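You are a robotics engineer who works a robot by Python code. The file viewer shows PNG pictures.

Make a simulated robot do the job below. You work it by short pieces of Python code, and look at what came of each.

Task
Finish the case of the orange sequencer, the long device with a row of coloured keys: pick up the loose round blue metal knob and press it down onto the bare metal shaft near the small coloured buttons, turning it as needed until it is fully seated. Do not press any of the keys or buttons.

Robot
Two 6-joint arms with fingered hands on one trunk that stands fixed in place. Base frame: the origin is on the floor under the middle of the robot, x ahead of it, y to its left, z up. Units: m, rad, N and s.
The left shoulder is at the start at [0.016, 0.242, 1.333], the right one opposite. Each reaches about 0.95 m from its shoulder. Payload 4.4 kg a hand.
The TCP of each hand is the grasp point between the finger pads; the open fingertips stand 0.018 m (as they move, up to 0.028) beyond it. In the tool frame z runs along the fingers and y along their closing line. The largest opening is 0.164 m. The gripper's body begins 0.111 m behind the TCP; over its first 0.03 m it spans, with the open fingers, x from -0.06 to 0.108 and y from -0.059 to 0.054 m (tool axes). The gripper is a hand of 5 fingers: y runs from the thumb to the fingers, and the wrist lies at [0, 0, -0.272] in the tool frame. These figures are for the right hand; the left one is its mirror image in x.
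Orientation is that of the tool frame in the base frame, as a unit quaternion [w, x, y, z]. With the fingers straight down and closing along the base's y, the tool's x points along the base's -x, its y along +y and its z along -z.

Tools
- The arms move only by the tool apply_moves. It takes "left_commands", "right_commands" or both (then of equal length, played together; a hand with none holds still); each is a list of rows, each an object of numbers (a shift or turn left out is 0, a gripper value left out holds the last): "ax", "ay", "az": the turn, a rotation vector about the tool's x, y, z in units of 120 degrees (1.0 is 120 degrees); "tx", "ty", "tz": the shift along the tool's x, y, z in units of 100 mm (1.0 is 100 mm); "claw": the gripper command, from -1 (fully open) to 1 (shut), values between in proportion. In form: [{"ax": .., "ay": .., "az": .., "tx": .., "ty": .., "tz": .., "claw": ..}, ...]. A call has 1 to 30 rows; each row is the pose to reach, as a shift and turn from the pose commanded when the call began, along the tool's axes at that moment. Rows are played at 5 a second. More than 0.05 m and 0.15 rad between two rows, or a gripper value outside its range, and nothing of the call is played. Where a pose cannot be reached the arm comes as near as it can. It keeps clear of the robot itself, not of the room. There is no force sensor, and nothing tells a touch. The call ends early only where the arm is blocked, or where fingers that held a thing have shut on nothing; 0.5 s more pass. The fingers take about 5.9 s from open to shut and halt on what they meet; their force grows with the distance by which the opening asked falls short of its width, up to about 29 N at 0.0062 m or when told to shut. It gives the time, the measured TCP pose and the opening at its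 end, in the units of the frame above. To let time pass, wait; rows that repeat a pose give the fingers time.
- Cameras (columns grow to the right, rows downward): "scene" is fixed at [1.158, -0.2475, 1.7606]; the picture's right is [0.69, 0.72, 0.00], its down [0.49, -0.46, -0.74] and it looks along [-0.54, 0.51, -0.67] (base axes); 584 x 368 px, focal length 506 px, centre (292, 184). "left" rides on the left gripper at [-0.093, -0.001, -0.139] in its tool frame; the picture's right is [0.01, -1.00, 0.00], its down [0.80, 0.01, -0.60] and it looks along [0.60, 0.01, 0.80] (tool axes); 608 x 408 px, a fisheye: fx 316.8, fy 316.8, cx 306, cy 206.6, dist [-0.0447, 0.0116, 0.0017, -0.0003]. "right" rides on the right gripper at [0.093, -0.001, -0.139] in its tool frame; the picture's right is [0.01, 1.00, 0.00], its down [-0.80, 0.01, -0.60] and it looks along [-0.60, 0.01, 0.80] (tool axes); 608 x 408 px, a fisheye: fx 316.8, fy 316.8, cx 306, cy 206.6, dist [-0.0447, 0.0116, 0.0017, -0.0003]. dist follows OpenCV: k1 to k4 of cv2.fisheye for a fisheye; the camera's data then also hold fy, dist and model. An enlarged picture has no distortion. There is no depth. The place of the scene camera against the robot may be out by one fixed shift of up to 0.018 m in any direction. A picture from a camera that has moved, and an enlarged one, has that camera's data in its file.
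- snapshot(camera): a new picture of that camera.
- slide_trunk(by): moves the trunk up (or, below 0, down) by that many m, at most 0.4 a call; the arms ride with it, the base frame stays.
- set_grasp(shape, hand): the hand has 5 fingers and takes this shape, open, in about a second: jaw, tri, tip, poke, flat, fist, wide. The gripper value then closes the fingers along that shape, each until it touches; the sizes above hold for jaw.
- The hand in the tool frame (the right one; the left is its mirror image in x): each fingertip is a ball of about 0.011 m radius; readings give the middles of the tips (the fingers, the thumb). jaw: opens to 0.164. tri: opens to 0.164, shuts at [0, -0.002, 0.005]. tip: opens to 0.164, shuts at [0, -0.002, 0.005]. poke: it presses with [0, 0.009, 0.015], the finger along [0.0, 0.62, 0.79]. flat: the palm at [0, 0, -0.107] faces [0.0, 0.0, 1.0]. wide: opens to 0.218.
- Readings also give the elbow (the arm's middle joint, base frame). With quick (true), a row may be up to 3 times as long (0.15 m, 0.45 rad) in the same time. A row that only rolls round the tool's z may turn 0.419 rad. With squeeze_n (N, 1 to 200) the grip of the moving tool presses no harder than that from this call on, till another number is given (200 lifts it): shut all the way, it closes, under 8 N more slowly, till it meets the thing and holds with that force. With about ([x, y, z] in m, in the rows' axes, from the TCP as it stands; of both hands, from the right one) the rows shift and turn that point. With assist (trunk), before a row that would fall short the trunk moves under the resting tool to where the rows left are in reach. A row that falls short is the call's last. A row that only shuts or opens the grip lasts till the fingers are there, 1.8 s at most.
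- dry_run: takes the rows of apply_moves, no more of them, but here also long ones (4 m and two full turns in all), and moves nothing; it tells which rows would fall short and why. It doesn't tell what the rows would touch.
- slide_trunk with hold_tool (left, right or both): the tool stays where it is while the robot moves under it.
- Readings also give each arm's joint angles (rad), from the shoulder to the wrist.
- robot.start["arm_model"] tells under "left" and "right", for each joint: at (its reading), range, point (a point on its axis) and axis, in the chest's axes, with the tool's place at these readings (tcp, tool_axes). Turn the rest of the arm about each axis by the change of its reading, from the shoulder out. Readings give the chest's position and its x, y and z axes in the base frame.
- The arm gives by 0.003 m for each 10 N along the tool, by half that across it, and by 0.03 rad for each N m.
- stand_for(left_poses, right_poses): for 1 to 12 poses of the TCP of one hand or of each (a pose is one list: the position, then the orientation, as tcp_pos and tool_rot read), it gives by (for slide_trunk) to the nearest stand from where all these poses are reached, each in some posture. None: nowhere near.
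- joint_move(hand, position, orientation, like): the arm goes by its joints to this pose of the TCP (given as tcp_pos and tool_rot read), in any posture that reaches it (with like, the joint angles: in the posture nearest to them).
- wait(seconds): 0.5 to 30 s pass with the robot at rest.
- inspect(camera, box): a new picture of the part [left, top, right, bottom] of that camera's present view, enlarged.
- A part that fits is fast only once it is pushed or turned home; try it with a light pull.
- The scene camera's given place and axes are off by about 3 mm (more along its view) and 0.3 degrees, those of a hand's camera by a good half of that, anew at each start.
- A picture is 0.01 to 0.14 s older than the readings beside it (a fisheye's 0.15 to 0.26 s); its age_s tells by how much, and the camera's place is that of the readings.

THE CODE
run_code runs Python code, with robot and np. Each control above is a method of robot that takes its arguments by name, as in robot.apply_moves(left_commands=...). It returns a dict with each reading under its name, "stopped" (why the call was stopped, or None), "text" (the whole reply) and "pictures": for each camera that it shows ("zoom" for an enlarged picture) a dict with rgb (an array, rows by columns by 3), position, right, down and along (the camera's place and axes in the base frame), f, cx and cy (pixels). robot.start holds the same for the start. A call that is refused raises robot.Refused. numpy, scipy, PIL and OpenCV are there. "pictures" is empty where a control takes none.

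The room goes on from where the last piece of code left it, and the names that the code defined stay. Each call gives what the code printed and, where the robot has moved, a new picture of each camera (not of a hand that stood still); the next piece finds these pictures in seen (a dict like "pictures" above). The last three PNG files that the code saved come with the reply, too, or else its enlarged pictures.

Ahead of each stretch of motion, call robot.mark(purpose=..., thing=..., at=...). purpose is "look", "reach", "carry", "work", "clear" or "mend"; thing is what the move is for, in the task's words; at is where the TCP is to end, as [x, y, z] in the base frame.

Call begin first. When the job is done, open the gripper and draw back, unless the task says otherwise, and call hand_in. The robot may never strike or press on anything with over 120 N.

Request:
begin()

```text
The code runs in /workdir/runs/start0.
time: 0.0
left_tcp_pos: [0.3915, 0.4094, 1.1771]
left_tool_rot: [0.0, 0.001, 1.0, 0.0]
left_finger_gap: 0.1638
left_shape: jaw
left_fingertips: [[-0.0426, 0.0936, 0.006], [-0.0137, 0.093, 0.0057], [0.0142, 0.0931, 0.0059], [0.0432, 0.0926, 0.0062], [-0.0002, -0.0973, 0.0031]]
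left_joint angles: [-0.229, 2.539, 0.0, 2.011, -0.714, 0.988, -1.349]
left_elbow: [0.1003, 0.4454, 1.6145]
right_tcp_pos: [0.662, 0.0322, 0.9667]
right_tool_rot: [0.0, 0.001, 1.0, 0.0]
right_finger_gap: 0.1639
right_shape: jaw
right_fingertips: [[0.0433, 0.0933, 0.0063], [0.0143, 0.0935, 0.0065], [-0.0141, 0.0933, 0.0075], [-0.043, 0.0937, 0.0068], [0.0002, -0.0959, 0.0036]]
right_joint angles: [1.314, -0.143, 0.0, 0.433, 0.161, -1.635, -1.122]
right_elbow: [0.3571, -0.1086, 1.2498]
trunk travel left (down, up): [-0.584, 0.158]
chest position: [0.0096, 0.0044, 1.3312]
chest axes: [[0.9999, 0.0004, -0.0123], [-0.0004, 1.0, -0.0033], [0.0123, 0.0033, 0.9999]]
at 0 s; pictures: scene, right, left
```

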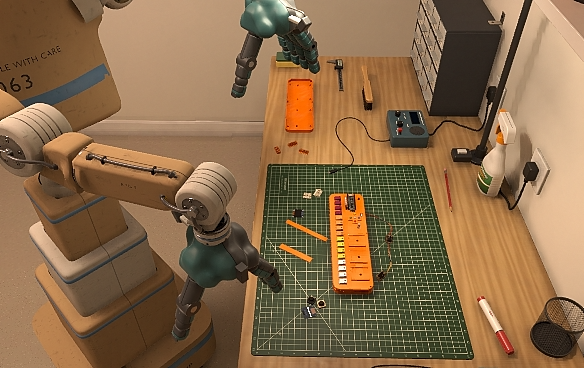

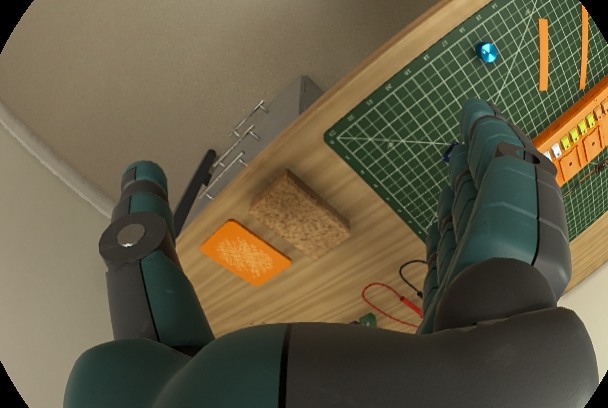

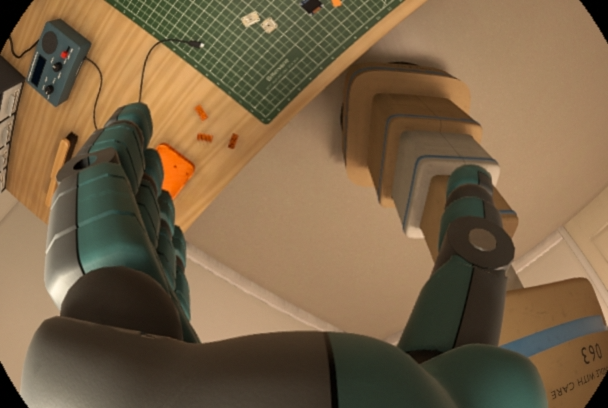

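```python
import json
print(robot.start.keys())
for k,v in robot.start['pictures'].items():
    print(k,{a:(b if a!='rgb' else b.shape) for a,b in v.items()})
print(robot.start['arm_model'])
print(robot.start['text'])
r1=robot.inspect(camera='scene',box=[310,180,410,305])
r2=robot.inspect(camera='right',box=[450,20,530,85])
r3=robot.inspect(camera='scene',box=[240,220,360,340])
for r in (r1,r2,r3):
    print({a:(b if a!='rgb' else b.shape) for a,b in r['pictures']['zoom'].items()})
```

```text
dict_keys(['stopped', 'text', 'time', 'left_tcp_pos', 'left_tool_rot', 'left_finger_gap', 'left_shape', 'left_fingertips', 'left_joint angles', 'left_elbow', 'right_tcp_pos', 'right_tool_rot', 'right_finger_gap', 'right_shape', 'right_fingertips', 'right_joint angles', 'right_elbow', 'trunk travel left (down, up)', 'chest position', 'chest axes', 'pictures', 'arm_model'])
scene {'position': array([ 1.158 , -0.2475,  1.7606]), 'right': array([0.6889, 0.7249, 0.    ]), 'down': array([ 0.4857, -0.4615, -0.7424]), 'along': array([-0.5381,  0.5114, -0.67  ]), 'f': 505.5, 'cx': 292.0, 'cy': 184.0, 'age_s': 0.07, 'rgb': (368, 584, 3)}
right {'position': array([0.57  , 0.0323, 1.1047]), 'right': array([-0.0126,  0.9999, -0.0033]), 'down': array([0.8017, 0.0121, 0.5977]), 'along': array([ 0.5976,  0.0049, -0.8018]), 'f': 316.8, 'cx': 306.0, 'cy': 206.6, 'fy': 316.8, 'dist': array([-0.0447,  0.0116,  0.0017, -0.0003]), 'model': 'fisheye', 'age_s': 0.165, 'rgb': (408, 608, 3)}
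left {'position': array([0.4838, 0.4064, 1.3148]), 'right': array([-0.0137, -0.9999,  0.001 ]), 'down': array([-0.7997,  0.0115,  0.6004]), 'along': array([-0.6003,  0.0074, -0.7997]), 'f': 316.8, 'cx': 306.0, 'cy': 206.6, 'fy': 316.8, 'dist': array([-0.0447,  0.0116,  0.0017, -0.0003]), 'model': 'fisheye', 'age_s': 0.168, 'rgb': (408, 608, 3)}
{'left': {'at': [-0.22899, 2.53963, 0.0, 2.01044, -0.71436, 0.98821, -1.34914], 'range': [[-1.15192, 2.96706], [-0.40143, 2.56563], [0.0, 0.0], [0.03491, 2.51327], [-2.86234, 2.86234], [-2.00713, 2.00713], [-3.00197, 3.00197]], 'point': [[0.0115, 0.166, 0.0017], [0.0066, 0.2378, 0.0024], [0.021, 0.2981, 0.0885], [0.0846, 0.4409, 0.2829], [0.1874, 0.4388, 0.2468], [0.3704, 0.3987, 0.1279], [0.3715, 0.3991, 0.0729]], 'axis': [[0.0019, -0.9544, -0.2987], [0.9753, 0.0678, -0.2103], [0.0, 0.0, 0.0], [-0.1746, 0.8199, -0.5452], [-0.8248, 0.1806, 0.5358], [0.2204, 0.9754, 0.0105], [-0.0191, -0.0064, 0.9998]], 'slides': [False, False, False, False, False, False, False], 'tcp': [0.3756, 0.4004, -0.1441], 'tool_axes': [[-0.9998, 0.0008, -0.0191], [0.0007, 1.0, 0.0065], [0.0191, 0.0064, -0.9998]]}, 'right': {'at': [1.31353, -0.14399, 0.0, 0.43319, 0.1604, -1.63468, -1.12312], 'range': [[-1.15192, 2.96706], [-0.40143, 2.56563], [0.0, 0.0], [0.03491, 2.51327], [-2.86234, 2.86234], [-2.00713, 2.00713], [-3.00197, 3.00197]], 'point': [[0.0115, -0.1748, 0.0005], [0.032, -0.2422, 0.0156], [0.1248, -0.2057, -0.0204], [0.3492, -0.1119, -0.0759], [0.4475, -0.0704, -0.0978], [0.647, 0.0251, -0.0799], [0.6479, 0.0254, -0.1349]], 'axis': [[-0.0018, -0.9563, 0.2924], [-0.2484, -0.2827, -0.9265], [0.0, 0.0, 0.0], [0.4144, -0.8955, 0.1622], [0.899, 0.4306, 0.0807], [0.4318, -0.902, 0.003], [0.0165, 0.0046, -0.9999]], 'slides': [False, False, False, False,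 False, False, False], 'tcp': [0.6515, 0.0264, -0.3519], 'tool_axes': [[-0.9999, 0.0013, -0.0165], [0.0013, 1.0, 0.0046], [0.0165, 0.0046, -0.9999]]}}
time: 0.0
left_tcp_pos: [0.3915, 0.4094, 1.1771]
left_tool_rot: [0.0, 0.001, 1.0, 0.0]
left_finger_gap: 0.1638
left_shape: jaw
left_fingertips: [[-0.0426, 0.0936, 0.006], [-0.0137, 0.093, 0.0057], [0.0142, 0.0931, 0.0059], [0.0432, 0.0926, 0.0062], [-0.0002, -0.0973, 0.0031]]
left_joint angles: [-0.229, 2.539, 0.0, 2.011, -0.714, 0.988, -1.349]
left_elbow: [0.1003, 0.4454, 1.6145]
right_tcp_pos: [0.662, 0.0322, 0.9667]
right_tool_rot: [0.0, 0.001, 1.0, 0.0]
right_finger_gap: 0.1639
right_shape: jaw
right_fingertips: [[0.0433, 0.0933, 0.0063], [0.0143, 0.0935, 0.0065], [-0.0141, 0.0933, 0.0075], [-0.043, 0.0937, 0.0068], [0.0002, -0.0959, 0.0036]]
right_joint angles: [1.314, -0.143, 0.0, 0.433, 0.161, -1.635, -1.122]
right_elbow: [0.3571, -0.1086, 1.2498]
trunk travel left (down, up): [-0.584, 0.158]
chest position: [0.0096, 0.0044, 1.3312]
chest axes: [[0.9999, 0.0004, -0.0123], [-0.0004, 1.0, -0.0033], [0.0123, 0.0033, 0.9999]]
{'position': array([ 1.158 , -0.2475,  1.7606]), 'right': array([0.6889, 0.7249, 0.    ]), 'down': array([ 0.4857, -0.4615, -0.7424]), 'along': array([-0.5381,  0.5114, -0.67  ]), 'f': 1488.3, 'cx': 91.8, 'cy': 11.8, 'age_s': 0.07, 'rgb': (368, 584, 3)}
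{'position': array([0.57  , 0.0323, 1.1047]), 'right': array([-0.0126,  0.9999, -0.0033]), 'down': array([0.8017, 0.0121, 0.5977]), 'along': array([ 0.5976,  0.0049, -0.8018]), 'f': 1117.3, 'cx': -588.7, 'cy': 1050.8, 'age_s': 0.165, 'rgb': (608, 608, 3)}
{'position': array([ 1.158 , -0.2475,  1.7606]), 'right': array([0.6889, 0.7249, 0.    ]), 'down': array([ 0.4857, -0.4615, -0.7424]), 'along': array([-0.5381,  0.5114, -0.67  ]), 'f': 1550.3, 'cx': 267.5, 'cy': -110.4, 'age_s': 0.07, 'rgb': (368, 584, 3)}
at 0 s; pictures: 002_zoom.png, 003_zoom.png, 004_zoom.png
```

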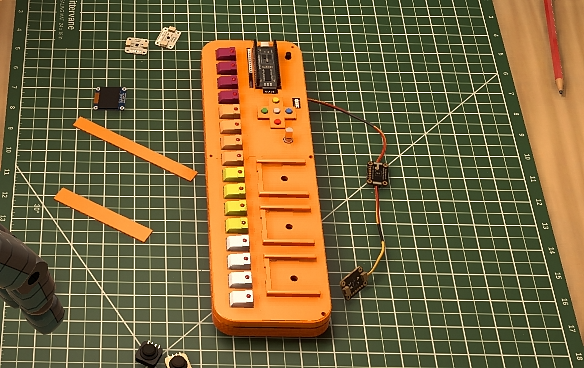

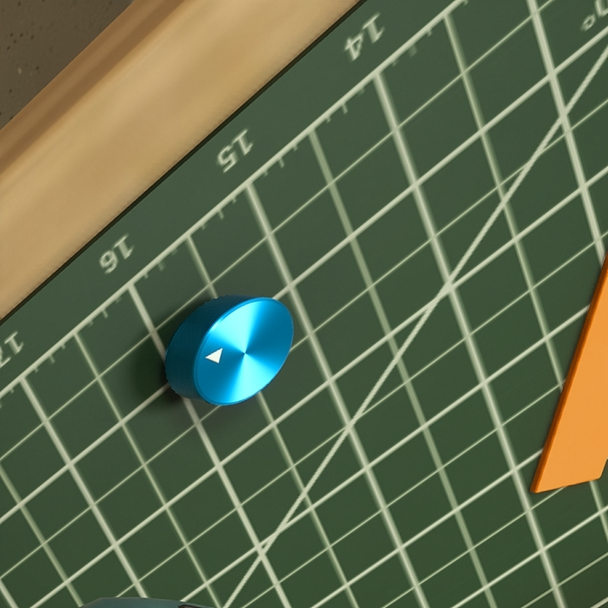

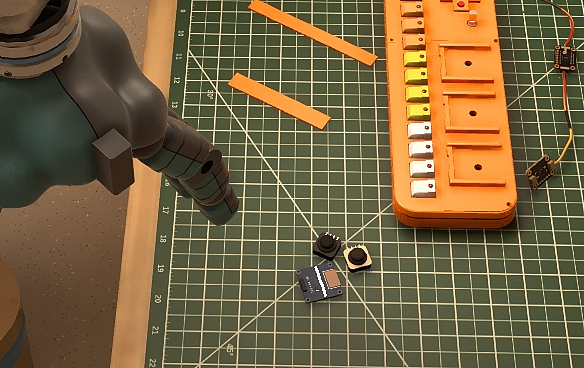

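```python
from PIL import Image
import cv2
def show(p,name,scale=1):
    im=Image.fromarray(p['rgb'].astype(np.uint8))
    if scale!=1: im=im.resize((int(im.width*scale),int(im.height*scale)),Image.LANCZOS)
    im.save(name)
def meta(p): return {a:(b if a!='rgb' else b.shape) for a,b in p.items()}
zs=robot.inspect(camera='scene',box=[344,206,374,236])['pictures']['zoom']
zs2=robot.inspect(camera='scene',box=[330,190,390,250])['pictures']['zoom']
zk=robot.inspect(camera='right',box=[468,34,506,72])['pictures']['zoom']
print(meta(zs),meta(zs2),meta(zk))
show(zs,'a.png',2);show(zs2,'b.png',2);show(zk,'c.png',1.5)
```

```text
{'position': array([ 1.158 , -0.2475,  1.7606]), 'right': array([0.6889, 0.7249, 0.    ]), 'down': array([ 0.4857, -0.4615, -0.7424]), 'along': array([-0.5381,  0.5114, -0.67  ]), 'f': 6201.2, 'cx': -529.9, 'cy': -269.9, 'age_s': 0.07, 'rgb': (368, 584, 3)} {'position': array([ 1.158 , -0.2475,  1.7606]), 'right': array([0.6889, 0.7249, 0.    ]), 'down': array([ 0.4857, -0.4615, -0.7424]), 'along': array([-0.5381,  0.5114, -0.67  ]), 'f': 3100.6, 'cx': -125.1, 'cy': -36.8, 'age_s': 0.07, 'rgb': (368, 584, 3)} {'position': array([0.57  , 0.0323, 1.1047]), 'right': array([-0.0126,  0.9999, -0.0033]), 'down': array([0.8017, 0.0121, 0.5977]), 'along': array([ 0.5976,  0.0049, -0.8018]), 'f': 2268.1, 'cx': -1386.4, 'cy': 1739.7, 'age_s': 0.165, 'rgb': (608, 608, 3)}
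at 0 s; pictures: a.png, b.png, c.png
```

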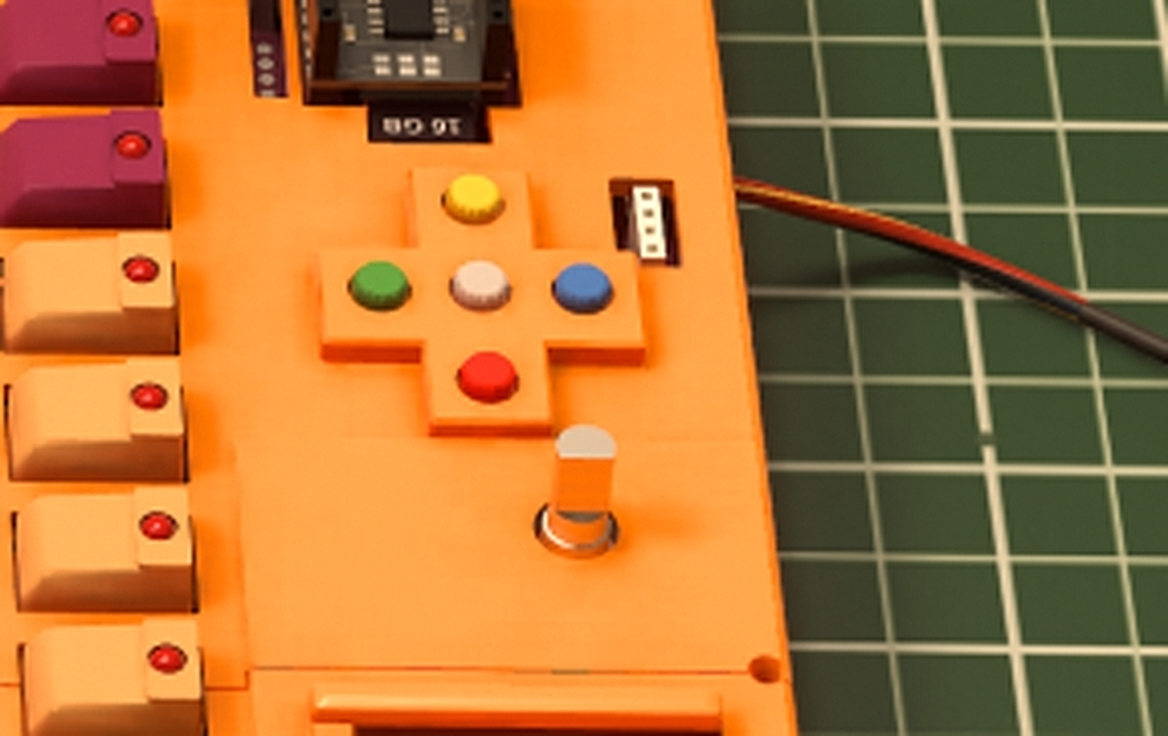

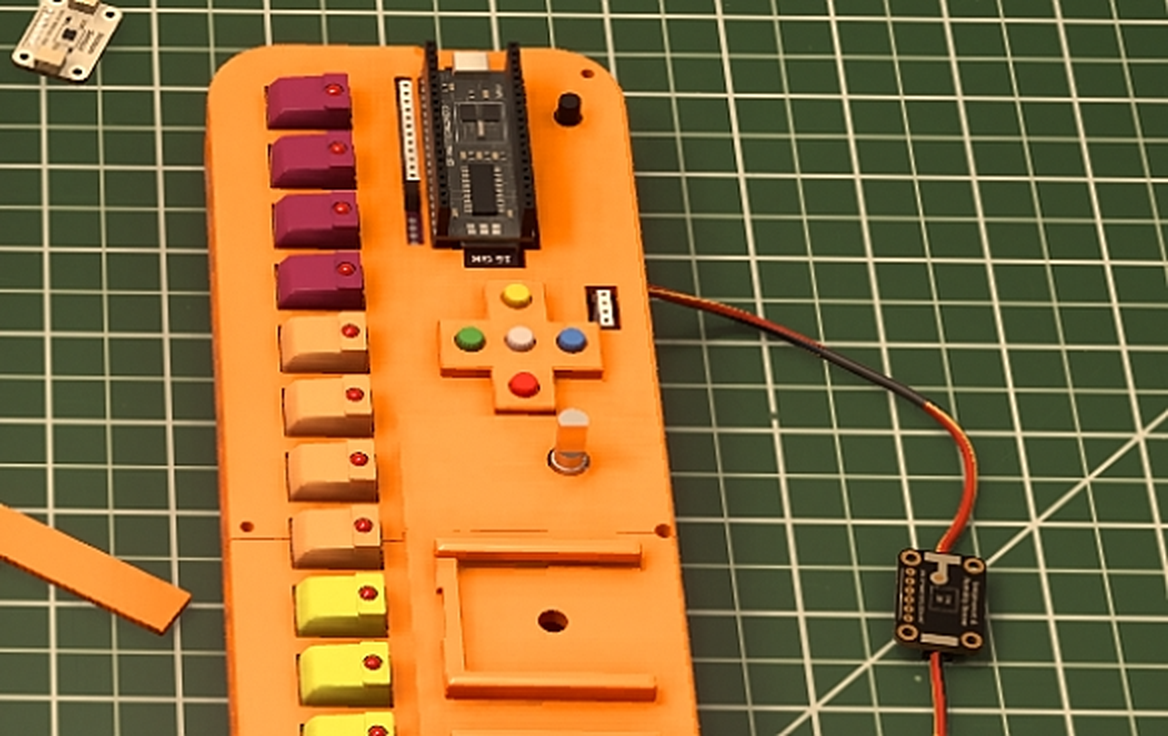

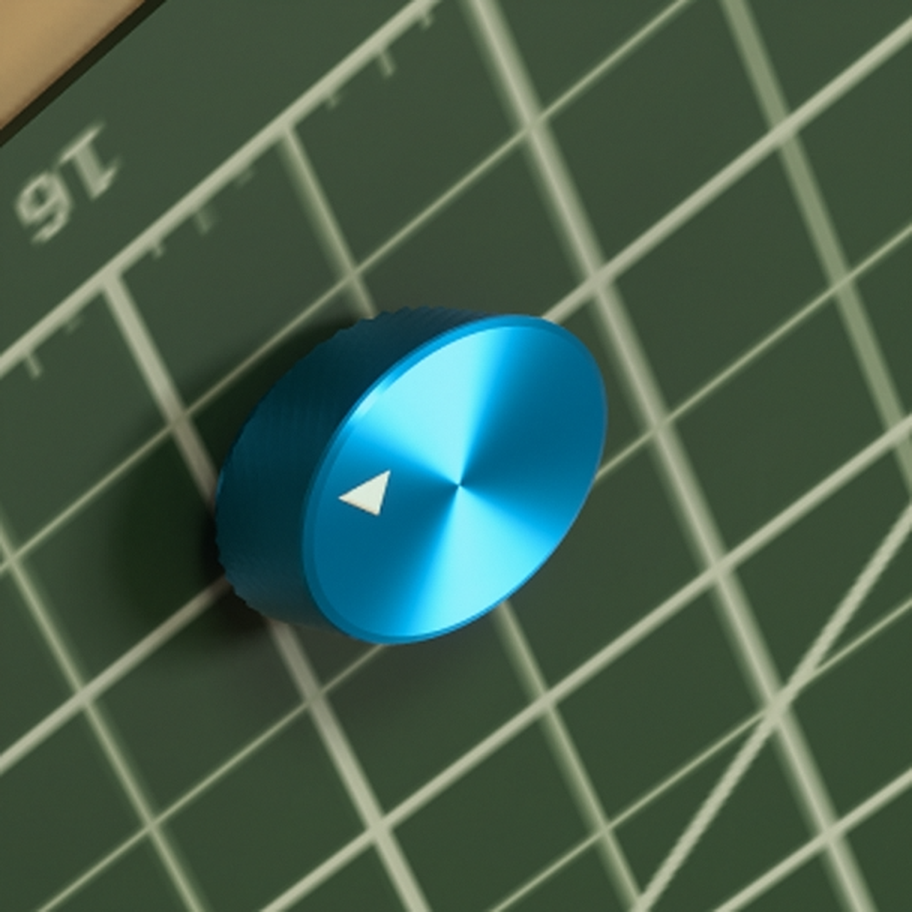

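```python
from scipy.spatial.transform import Rotation as Rot
from scipy.optimize import least_squares
def camR(p):
    M=np.stack([p['right'],p['down'],p['along']],1).astype(float)
    U,_,Vt=np.linalg.svd(M); return U@Vt
def ray_c(p,uv):
    uv=np.atleast_2d(np.array(uv,float))
    if p.get('model')=='fisheye':
        K=np.array([[p['f'],0,p['cx']],[0,p['fy'],p['cy']],[0,0,1.]])
        n=cv2.fisheye.undistortPoints(uv.reshape(-1,1,2),K,np.array(p['dist'],float)).reshape(-1,2)
    else:
        n=(uv-[p['cx'],p['cy']])/p['f']
    d=np.c_[n,np.ones(len(n))]; return d/np.linalg.norm(d,axis=1,keepdims=True)
def ray(p,uv): return ray_c(p,uv)@camR(p).T
def proj_c(p,c):
    if p.get('model')=='fisheye':
        r=np.hypot(c[:,0],c[:,1]); th=np.arctan2(r,c[:,2]); k=p['dist']
        td=th*(1+k[0]*th**2+k[1]*th**4+k[2]*th**6+k[3]*th**8)
        return c[:,:2]/np.maximum(r,1e-12)[:,None]*td[:,None]*p['f']+[p['cx'],p['cy']]
    return c[:,:2]/c[:,2:]*p['f']+[p['cx'],p['cy']]
def proj(p,X):
    X=np.atleast_2d(X); return proj_c(p,(X-p['position'])@camR(p))
def onz(p,uv,z):
    d=ray(p,uv); t=(z-p['position'][2])/d[:,2]; return p['position']+d*t[:,None]
def tri(obs):
    A=np.zeros((3,3));b=np.zeros(3)
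    L=[]
    for p,uv in obs:
        d=ray(p,uv)[0]; M=np.eye(3)-np.outer(d,d); A+=M;b+=M@p['position'];L.append((M,p['position']))
    X=np.linalg.solve(A,b); return X,[np.linalg.norm(M@(X-o)) for M,o in L]
P0=robot.start['pictures']
z1=r1['pictures']['zoom'];z2=r2['pictures']['zoom'];z3=r3['pictures']['zoom']
print(tri([(z2,(531,492)),(z3,(324,129))]))
print(tri([(P0['right'],(324,135)),(P0['scene'],(251.5,355))]))
print(tri([(P0['left'],(266,124)),(P0['scene'],(267,164.5))]))
print(tri([(P0['left'],(251,19)),(z1,(168,38))]))
print(tri([(P0['left'],(269,25)),(z1,(137,45))]))
def rect(p,z,x0,x1,y0,y1,res):
    xs=np.arange(x0,x1,res);ys=np.arange(y1,y0,-res)
    X,Y=np.meshgrid(xs,ys)
    uv=proj(p,np.c_[X.ravel(),Y.ravel(),np.full(X.size,z)]).astype(np.float32)-0.5
    return cv2.remap(p['rgb'],uv[:,0].reshape(X.shape),uv[:,1].reshape(X.shape),cv2.INTER_CUBIC)
za=robot.inspect(camera='right',box=[320,0,608,270])['pictures']['zoom']
zb=robot.inspect(camera='scene',box=[245,155,480,365])['pictures']['zoom']
zc=robot.inspect(camera='left',box=[110,0,410,130])['pictures']['zoom']
show(za,'a.png',1.5);show(zb,'b.png',2);show(zc,'c.png',1.5)
```

```text
(array([0.62094269, 0.32243415, 0.79227401]), [np.float64(0.005367577807997213), np.float64(0.005367577807997323)])
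(array([0.70749087, 0.05780114, 0.79574461]), [np.float64(0.005996782257841679), np.float64(0.005996782257841702)])
(array([0.28715296, 0.47721385, 0.81736694]), [np.float64(0.0018800913462075472), np.float64(0.0018800913462076552)])
(array([0.47094184, 0.49436018, 0.81637314]), [np.float64(0.006315985754697134), np.float64(0.006315985754697282)])
(array([0.45878209, 0.4664824 , 0.81780258]), [np.float64(0.005838830370700734), np.float64(0.005838830370700752)])
at 0 s; pictures: a.png, b.png, c.png
```

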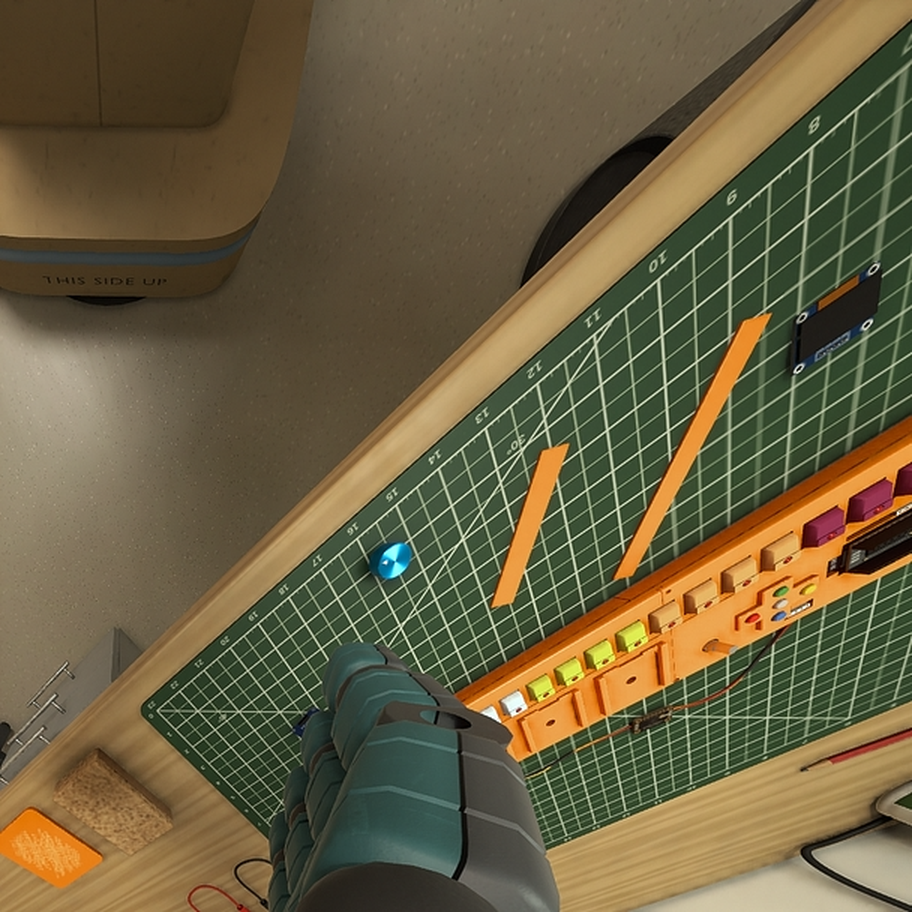

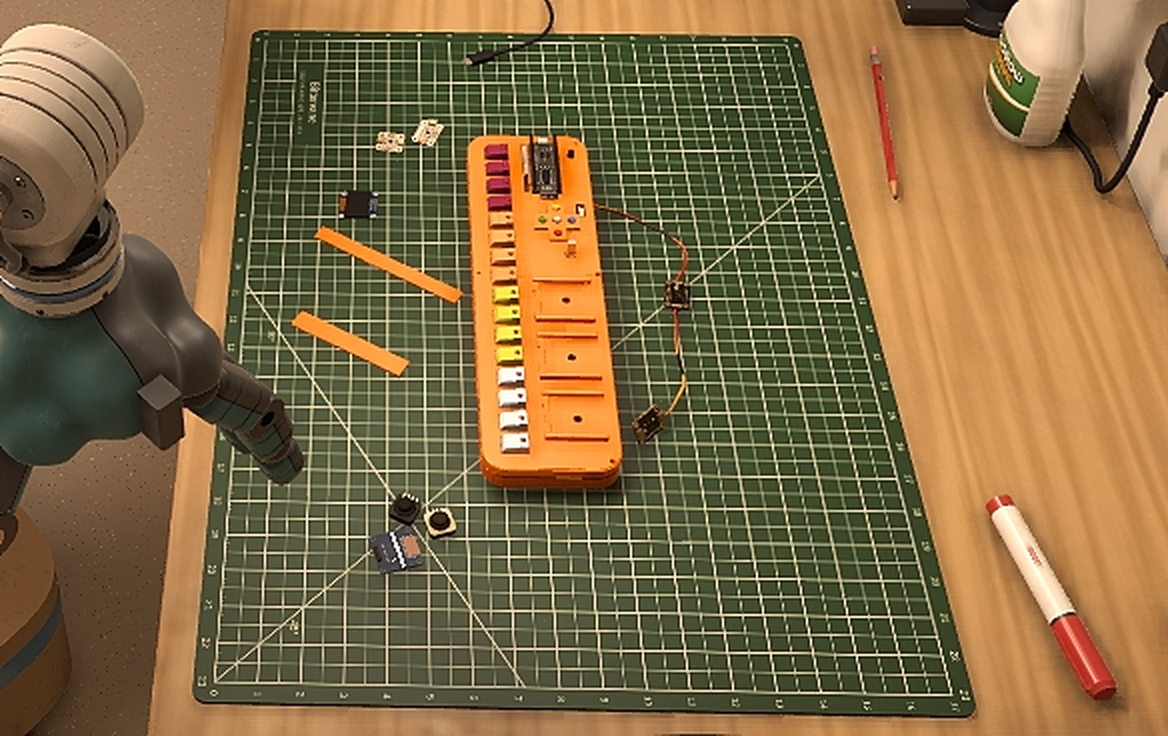

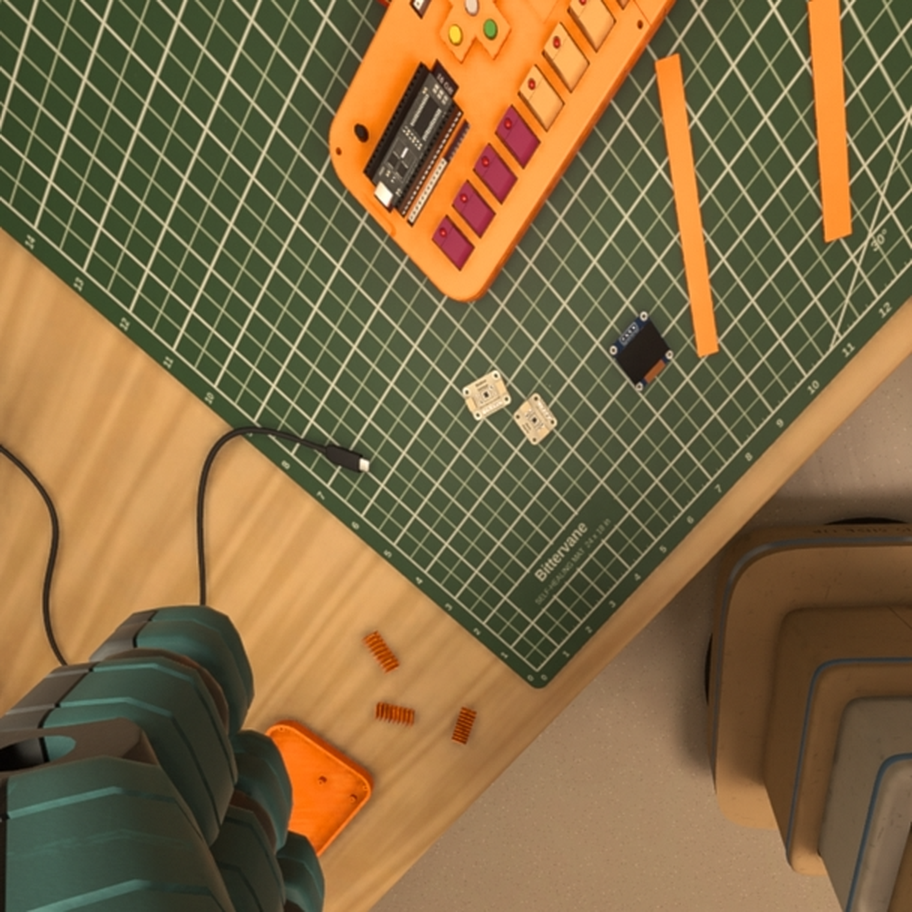

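```python
IN=0.0254
def fitpose(rays,pts,R0,t0,loss='soft_l1',fs=0.001):
    # camera pose in mat frame
    def f(x):
        R=Rot.from_rotvec(x[:3]).as_matrix()@R0
        c=(pts-(t0+x[3:]))@R; c/=np.linalg.norm(c,axis=1,keepdims=True)
        return (c-rays).ravel()
    s=least_squares(f,np.zeros(6),loss=loss,f_scale=fs)
    return Rot.from_rotvec(s.x[:3]).as_matrix()@R0,t0+s.x[3:],np.linalg.norm(s.fun.reshape(-1,3),axis=1)
Rm0=Rot.from_euler('z',-45,degrees=True).as_matrix(); tm0=np.array([0.30,0.48,0.80])
def init(p,cor,sc):
    rays=ray_c(p,np.array([c[1] for c in cor])/sc); pts=np.array([[c[0][0]*IN,c[0][1]*IN,0] for c in cor])
    return fitpose(rays,pts,Rm0.T@camR(p),Rm0.T@(p['position']-tm0),'linear')
CS=init(zb,[((0,0),(263,41)),((0,17),(791,47)),((23,0),(216,680)),((23,17),(951,694))],2)
print(CS)
def withpose(p,R,t):
    q=dict(p); q['right'],q['down'],q['along']=R[:,0],R[:,1],R[:,2]; q['position']=t; return q
def detect(p,R,t,half=0.005,res=0.0002):
    q=withpose(p,R,t); g=p['rgb'].astype(np.float32); H,W=g.shape[:2]
    s=np.arange(-half,half+1e-9,res); A,B=np.meshgrid(s,s); n=len(s)
    rays=[];pts=[]
    G=np.array([[i*IN/2,j*IN/2,0] for i in range(1,46) for j in range(1,34)])
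    c=(G-t)@R; uv=proj(q,G)
    ok=(c[:,2]>0.02)&(uv[:,0]>0)&(uv[:,0]<W)&(uv[:,1]>0)&(uv[:,1]<H)
    for X in G[ok]:
        uv=proj(q,np.c_[A.ravel()+X[0],B.ravel()+X[1],np.zeros(A.size)]).astype(np.float32)-0.5
        if uv.min()<1 or uv[:,0].max()>W-2 or uv[:,1].max()>H-2: continue
        pa=cv2.remap(g,uv[:,0].reshape(n,n),uv[:,1].reshape(n,n),cv2.INTER_LINEAR)
        med=np.median(pa.reshape(-1,3),0)
        if not(med[1]>med[0]*1.03 and med[1]>med[2]*1.12): continue
        I=pa[...,0]
        pa_=np.median(I,0);pb_=np.median(I,1)
        model=np.maximum(pa_[None,:],pb_[:,None])
        if np.corrcoef(model.ravel(),I.ravel())[0,1]<0.9: continue
        off=[]
        for pr in (pa_,pb_):
            w=pr-np.percentile(pr,30); k=np.argmax(w)
            if w[k]<12 or k<5 or k>n-6: break
            w=np.clip(w-0.35*w[k],0,None); 
            if (w[np.abs(s-s[k])>0.002]>0).any(): break
            off.append((w*s).sum()/w.sum())
        if len(off)<2: continue
        Y=X+[off[0],off[1],0]; c=(Y-t)@R
        rays.append(c/np.linalg.norm(c));pts.append(X)
    return np.array(rays).reshape(-1,3),np.array(pts).reshape(-1,3)
def refine(ps,R,t,it=3,v=True):
    for i in range(it):
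        D=[detect(p,R,t) for p in ps]
        rays=np.vstack([d[0] for d in D]);pts=np.vstack([d[1] for d in D])
        R,t,e=fitpose(rays,pts,R,t,'cauchy',0.002 if i==0 else 0.0005)
        if v: print(len(e),np.median(e),np.percentile(e,90),t)
    return R,t,rays,pts
def Z(cam,box): return robot.inspect(camera=cam,box=[int(round(b)) for b in box])['pictures']['zoom']
sz=[Z('scene',b) for b in ([255,160,375,240],[340,160,460,240],[250,225,370,305],[350,225,470,305],[245,285,365,365],[355,285,475,365])]
RS,tS,raysS,ptsS=refine(sz,CS[0],CS[1])
def matpose(p,R,t):
    Rm=camR(p)@R.T; return Rm,p['position']-Rm@t
Rm,tm=matpose(zb,RS,tS); print(Rot.from_matrix(Rm).as_euler('xyz',degrees=True),tm)
qs=lambda p: withpose(p,RS,tS)
print('strip corner',onz(qs(z3),(324,129),0.001)/IN, onz(qs(z3),(372,66),0.001)/IN,onz(qs(z1),[(168,38),(137,45)],0.002)/IN)
```

```text
(array([[-0.02298485,  0.67078476, -0.74129583],
       [ 0.99972648,  0.01221856, -0.01994149],
       [-0.00431887, -0.74155142, -0.67088213]]), array([1.12738746, 0.08873276, 0.95265888]), array([0.00203628, 0.00203369, 0.00081103, 0.00076916]))
1206 6.504186041469671e-05 0.00010632765672526025 [1.12395503 0.08944675 0.95569144]
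1213 6.559473667223905e-05 0.00010497876026843849 [1.12395635 0.08944956 0.95569538]
1213 6.532003344960751e-05 0.00010498812308636856 [1.12395626 0.08944894 0.95569587]
[  0.28958395   0.27074519 -44.8451297 ] [0.29823139 0.4882881  0.80978603]
strip corner [[13.91079851  4.37711719  0.03937008]] [[11.3225183   5.9227462   0.03937008]] [[4.42615814 5.22226828 0.07874016]
 [4.8187729  4.08385526 0.07874016]]
at 0 s; pictures: 014_zoom.png, 015_zoom.png, 016_zoom.png
```

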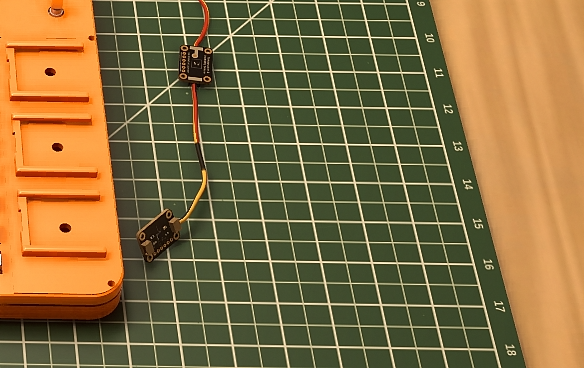

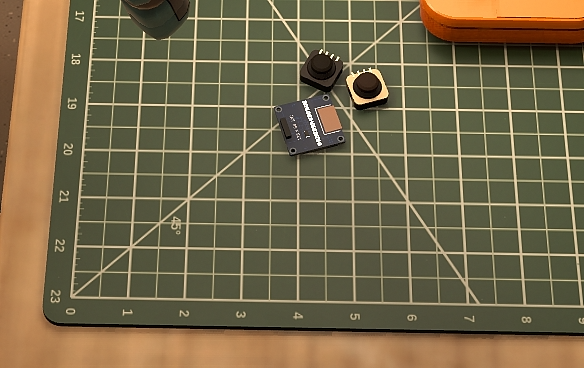

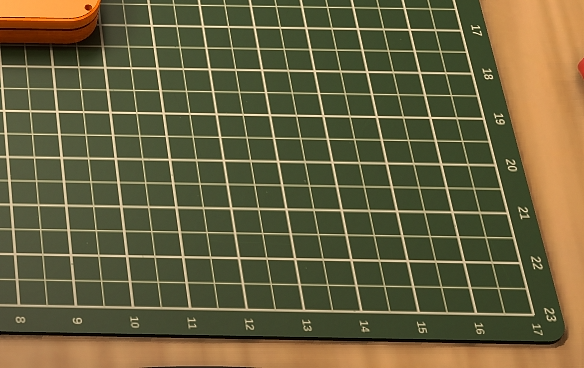

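```python
CR=init(za,[((23,0),(159,711)),((16,0),(360,538)),((15,0),(399,506)),((8,0),(815,147)),((13.91,4.377),(510,604)),((11.32,5.92),(629,577))],1.5)
print(CR)
rz=[Z('right',b) for b in ([330,80,450,200],[400,20,520,140],[490,0,608,120],[380,140,460,240])]+[za]
RR,tR,raysR,ptsR=refine(rz,CR[0],CR[1],4)
Rm,tm=matpose(za,RR,tR); print('right',Rot.from_matrix(Rm).as_euler('xyz',degrees=True),tm)
CL=init(zc,[((0,0),(537,672)),((0,10),(216,391)),((4.426,5.222),(486,395)),((4.819,4.084),(535,419)),((11.32,5.92),(677,55))],1.5)
print(CL)
lz=[Z('left',b) for b in ([150,0,270,100],[220,20,330,125],[280,0,400,90])]+[zc]
RL,tL,raysL,ptsL=refine(lz,CL[0],CL[1],4)
Rml,tml=matpose(zc,RL,tL); print('left',Rot.from_matrix(Rml).as_euler('xyz',degrees=True),tml)
print(proj(P0['right'],onz(za,np.array([720,648])/1.5,0.84)))
zsr=Z('right',[578,88,608,128]); show(zsr,'a.png',1.5); print(meta(zsr))
```

```text
(array([[-0.71060949,  0.56447902,  0.41999712],
       [ 0.70213811,  0.6072242 ,  0.37186133],
       [-0.0451245 ,  0.55914417, -0.82784152]]), array([ 0.5137307 , -0.10190419,  0.30784295]), array([0.00288984, 0.00144243, 0.0037181 , 0.00300799, 0.00817848,
       0.0039933 ]))
371 0.0020683564361074587 0.008156301830304422 [ 0.50606205 -0.09985175  0.31409617]
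529 0.002540266141920497 0.0063473136148242725 [ 0.50560361 -0.10146483  0.31396595]
574 0.00034331042905847174 0.02710883051550112 [ 0.51103803 -0.11984557  0.30166313]
779 0.0002113001408491811 0.0004729176640762546 [ 0.51095041 -0.12024739  0.30142889]
right [ -0.15020219   0.12557273 -44.89856151] [0.29191585 0.47804032 0.80407747]
(array([[ 0.69518485, -0.58025938, -0.4242842 ],
       [-0.71882978, -0.56007543, -0.41182431],
       [ 0.00133377,  0.59128214, -0.80646367]]), array([0.18057438, 0.081018  , 0.5105828 ]), array([0.00077461, 0.00228677, 0.0019004 , 0.00186385, 0.00179405]))
617 0.00013868045914694458 0.00025500866814356395 [0.18364845 0.0841369  0.51101038]
614 0.0001370671542089294 0.00026249261478548675 [0.1836105  0.08411714 0.51100845]
616 0.0001372026015881727 0.0002624872933795037 [0.18361119 0.08411852 0.51100907]
615 0.00013747503412860326 0.00026231971416423817 [0.18361095 0.08411639 0.51100858]
left [ -0.0845744    0.13599217 -44.96276488] [0.29305193 0.47695309 0.80435338]
[[613.44048967 132.86958029]]
{'position': array([0.57  , 0.0323, 1.1047]), 'right': array([-0.0126,  0.9999, -0.0033]), 'down': array([0.8017, 0.0121, 0.5977]), 'along': array([ 0.5976,  0.0049, -0.8018]), 'f': 1525.6, 'cx': -1925.1, 'cy': 1079.1, 'age_s': 0.165, 'rgb': (608, 608, 3)}
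at 0 s; pictures: a.png
```

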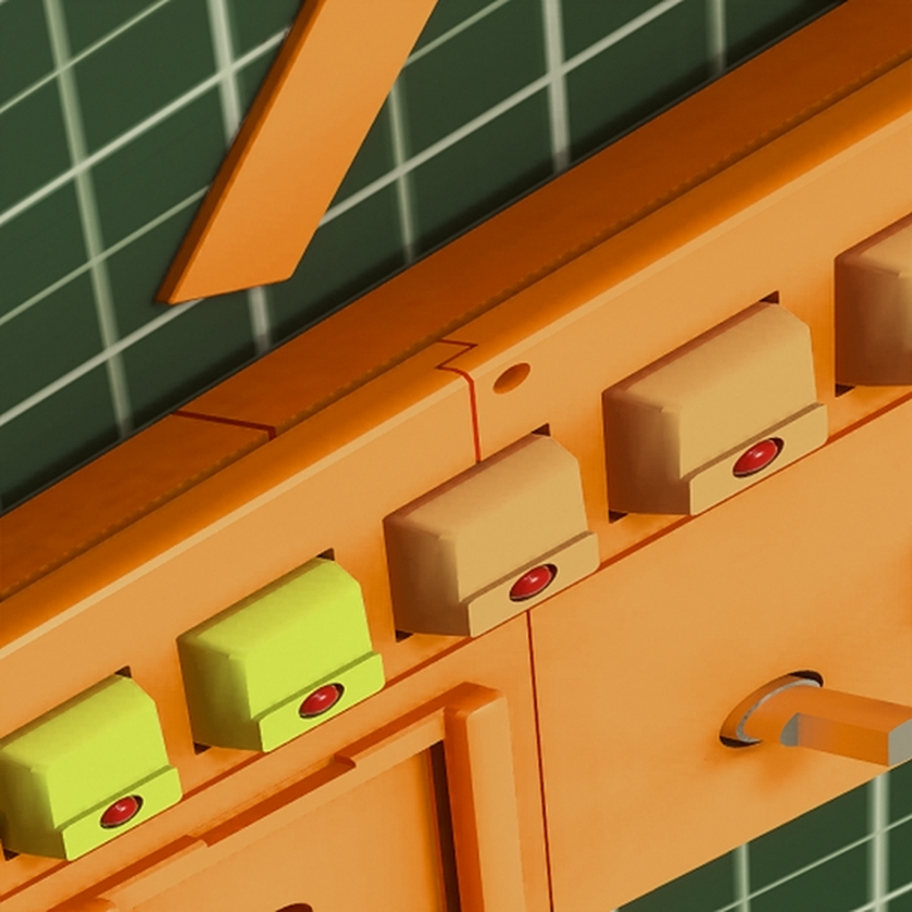

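```python
RR,tR,raysR,ptsR=refine(rz,RR,tR,2)
zsr=Z('right',[590,112,608,150]); show(zsr,'a.png',1.5); print(meta(zsr))
zss=Z('scene',[353,220,365,232]); show(zss,'b.png',2); print(meta(zss))
zk2=Z('right',[473,38,501,66]); show(zk2,'c.png',1.5); print(meta(zk2))
```

```text
780 0.0002098986493188886 0.00046206194381349106 [ 0.51094332 -0.12024228  0.30143002]
781 0.000205678204960801 0.00047037754622317657 [ 0.51094834 -0.12024974  0.30142934]
{'position': array([0.57  , 0.0323, 1.1047]), 'right': array([-0.0126,  0.9999, -0.0033]), 'down': array([0.8017, 0.0121, 0.5977]), 'along': array([ 0.5976,  0.0049, -0.8018]), 'f': 2268.1, 'cx': -3038.2, 'cy': 1176.3, 'age_s': 0.165, 'rgb': (608, 608, 3)}
{'position': array([ 1.158 , -0.2475,  1.7606]), 'right': array([0.6889, 0.7249, 0.    ]), 'down': array([ 0.4857, -0.4615, -0.7424]), 'along': array([-0.5381,  0.5114, -0.67  ]), 'f': 8088.6, 'cx': -780.0, 'cy': -488.0, 'age_s': 0.07, 'rgb': (368, 584, 3)}
{'position': array([0.57  , 0.0323, 1.1047]), 'right': array([-0.0126,  0.9999, -0.0033]), 'down': array([0.8017, 0.0121, 0.5977]), 'along': array([ 0.5976,  0.0049, -0.8018]), 'f': 2268.1, 'cx': -1376.8, 'cy': 1740.2, 'age_s': 0.165, 'rgb': (608, 608, 3)}
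at 0 s; pictures: a.png, b.png, c.png
```

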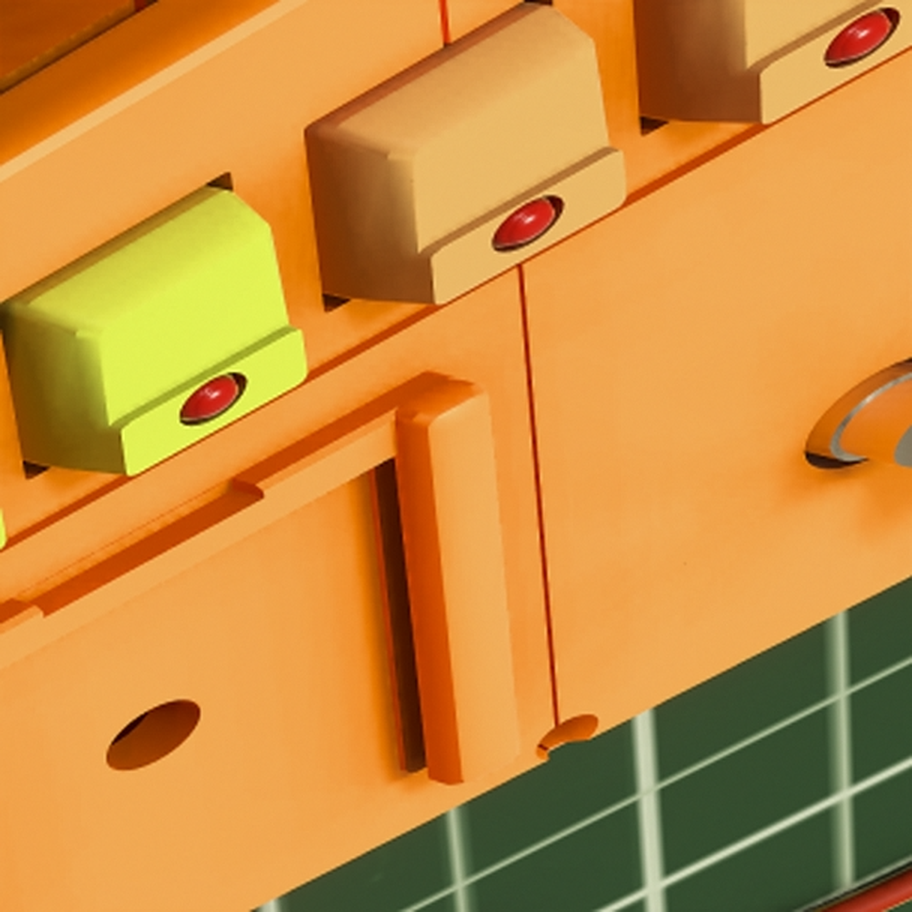

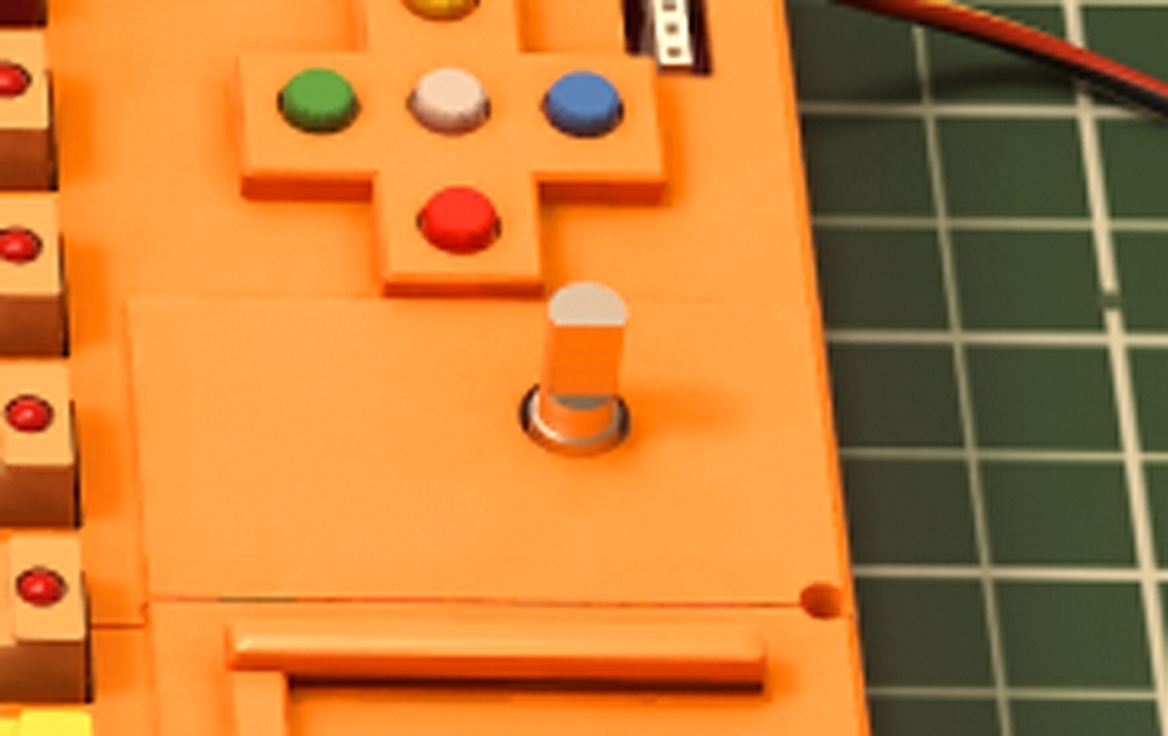

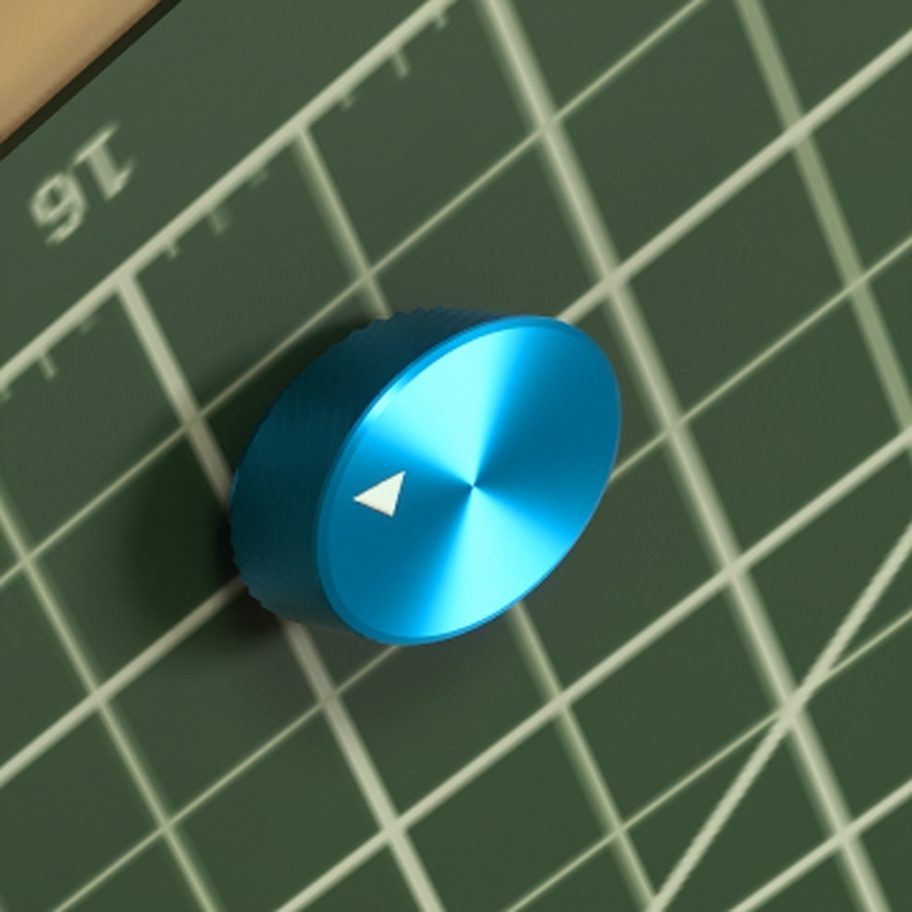

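```python
qr=lambda p: withpose(p,RR,tR)
zprev=dict(zsr); zprev.update(f=1525.6,cx=-1925.1,cy=1079.1)
A=np.array
np.set_printoptions(precision=4,suppress=True)
def T2(n,uvr,uvs,pr=zprev,ps=zss): 
    X,e=tri([(qr(pr),A(uvr)/1.5),(qs(ps),A(uvs)/2)]); print(n,X*1000,np.round(e[0]*1000,2)); return X
c1=T2('flat top L',(889,735),(553,323))
c2=T2('flat top R',(891,765),(624,324))
c3=T2('flat bottom L',(797,714),(549,396))
c4=T2('flat bottom R',(798,745),(616,397))
h=T2('hole',(771.5,709),(574.5,415))
T2('screw hole',(567,737),(820,601),zsr)
T2('led',(527,223),(39,587),zsr)
T2('rail',(432,425),(235,645),zsr)
T2('red',(754,620),(459,212),za)
T2('white',(782,605),(449,93),za)
# knob
q=qr(zk2)
rim=A([(535,316),(580,326),(612,365),(622,412),(612,470),(575,545),(520,602),(460,636),(410,645),(360,630),(327,590),(317,540),(330,478),(372,405),(430,350),(480,325)])/1.5
bot=A([(390,312),(350,329),(300,366),(265,412),(238,470),(230,525),(240,572),(260,602)])/1.5
def f(x):
    a=onz(q,rim,x[2]);b=onz(q,bot,0.0005)
    return np.r_[np.linalg.norm(a[:,:2]-x[:2],axis=1)-x[3],np.linalg.norm(b[:,:2]-x[:2],axis=1)-x[4]]
s=least_squares(f,[0.39,0.025,0.015,0.012,0.012]); print(s.x*1000,s.fun*1000)
kc=onz(q,A([(473,485),(354,498),(405,471),(392,517)])/1.5,s.x[2]+0.0003); print(kc*1000)
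d=kc[1]-kc[0]; print('pointer angle in mat',np.degrees(np.arctan2(d[1],d[0])))
e=onz(qs(zss),A([(553,323),(624,324)])/2,c1[2]); d=e[1]-e[0]; print(e*1000,np.degrees(np.arctan2(d[1],d[0]))-90)
e=onz(qr(zprev),A([(889,735),(891,765)])/1.5,c1[2]); d=e[1]-e[0]; print(e*1000,np.degrees(np.arctan2(d[1],d[0]))-90)
```

```text
flat top L [260.9813 228.989   35.4283] 0.13
flat top R [260.262  234.5949  34.7543] 0.06
flat bottom L [260.6788 229.4016  26.9364] 0.05
flat bottom R [260.3921 234.6568  26.6423] 0.03
hole [258.9416 231.8554  22.823 ] 0.12
screw hole [278.2126 249.3265  22.9705] 0.08
led [281.9069 188.6301  27.4407] 0.08
rail [287.7127 203.3436  27.31  ] 0.24
red [241.7411 223.6633  27.6371] 0.05
white [228.384  223.8263  27.2693] 0.03
[398.2529  24.4545  12.7299  10.0873   9.9981] [-0.0889 -0.0017 -0.137  -0.1183 -0.1237  0.0911  0.1668  0.1803  0.0941
 -0.0866 -0.1379 -0.0155  0.0261  0.0697  0.0963 -0.0147  0.0242  0.0881
  0.2036  0.0355 -0.0561 -0.1481 -0.1528  0.0056]
[[398.1932  24.6422  13.0299]
 [404.6243  19.4693  13.0299]
 [401.3552  20.3515  13.0299]
 [403.1247  22.5764  13.0299]]
pointer angle in mat -38.81203626107301
[[260.8019 229.0025  35.4283]
 [260.8091 234.4953  35.4283]] -0.07458506052067548
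[[261.1609 228.8716  35.4283]
 [260.9805 233.6418  35.4283]] 2.165026874862491
at 0 s; pictures: none, as the robot has not moved
```

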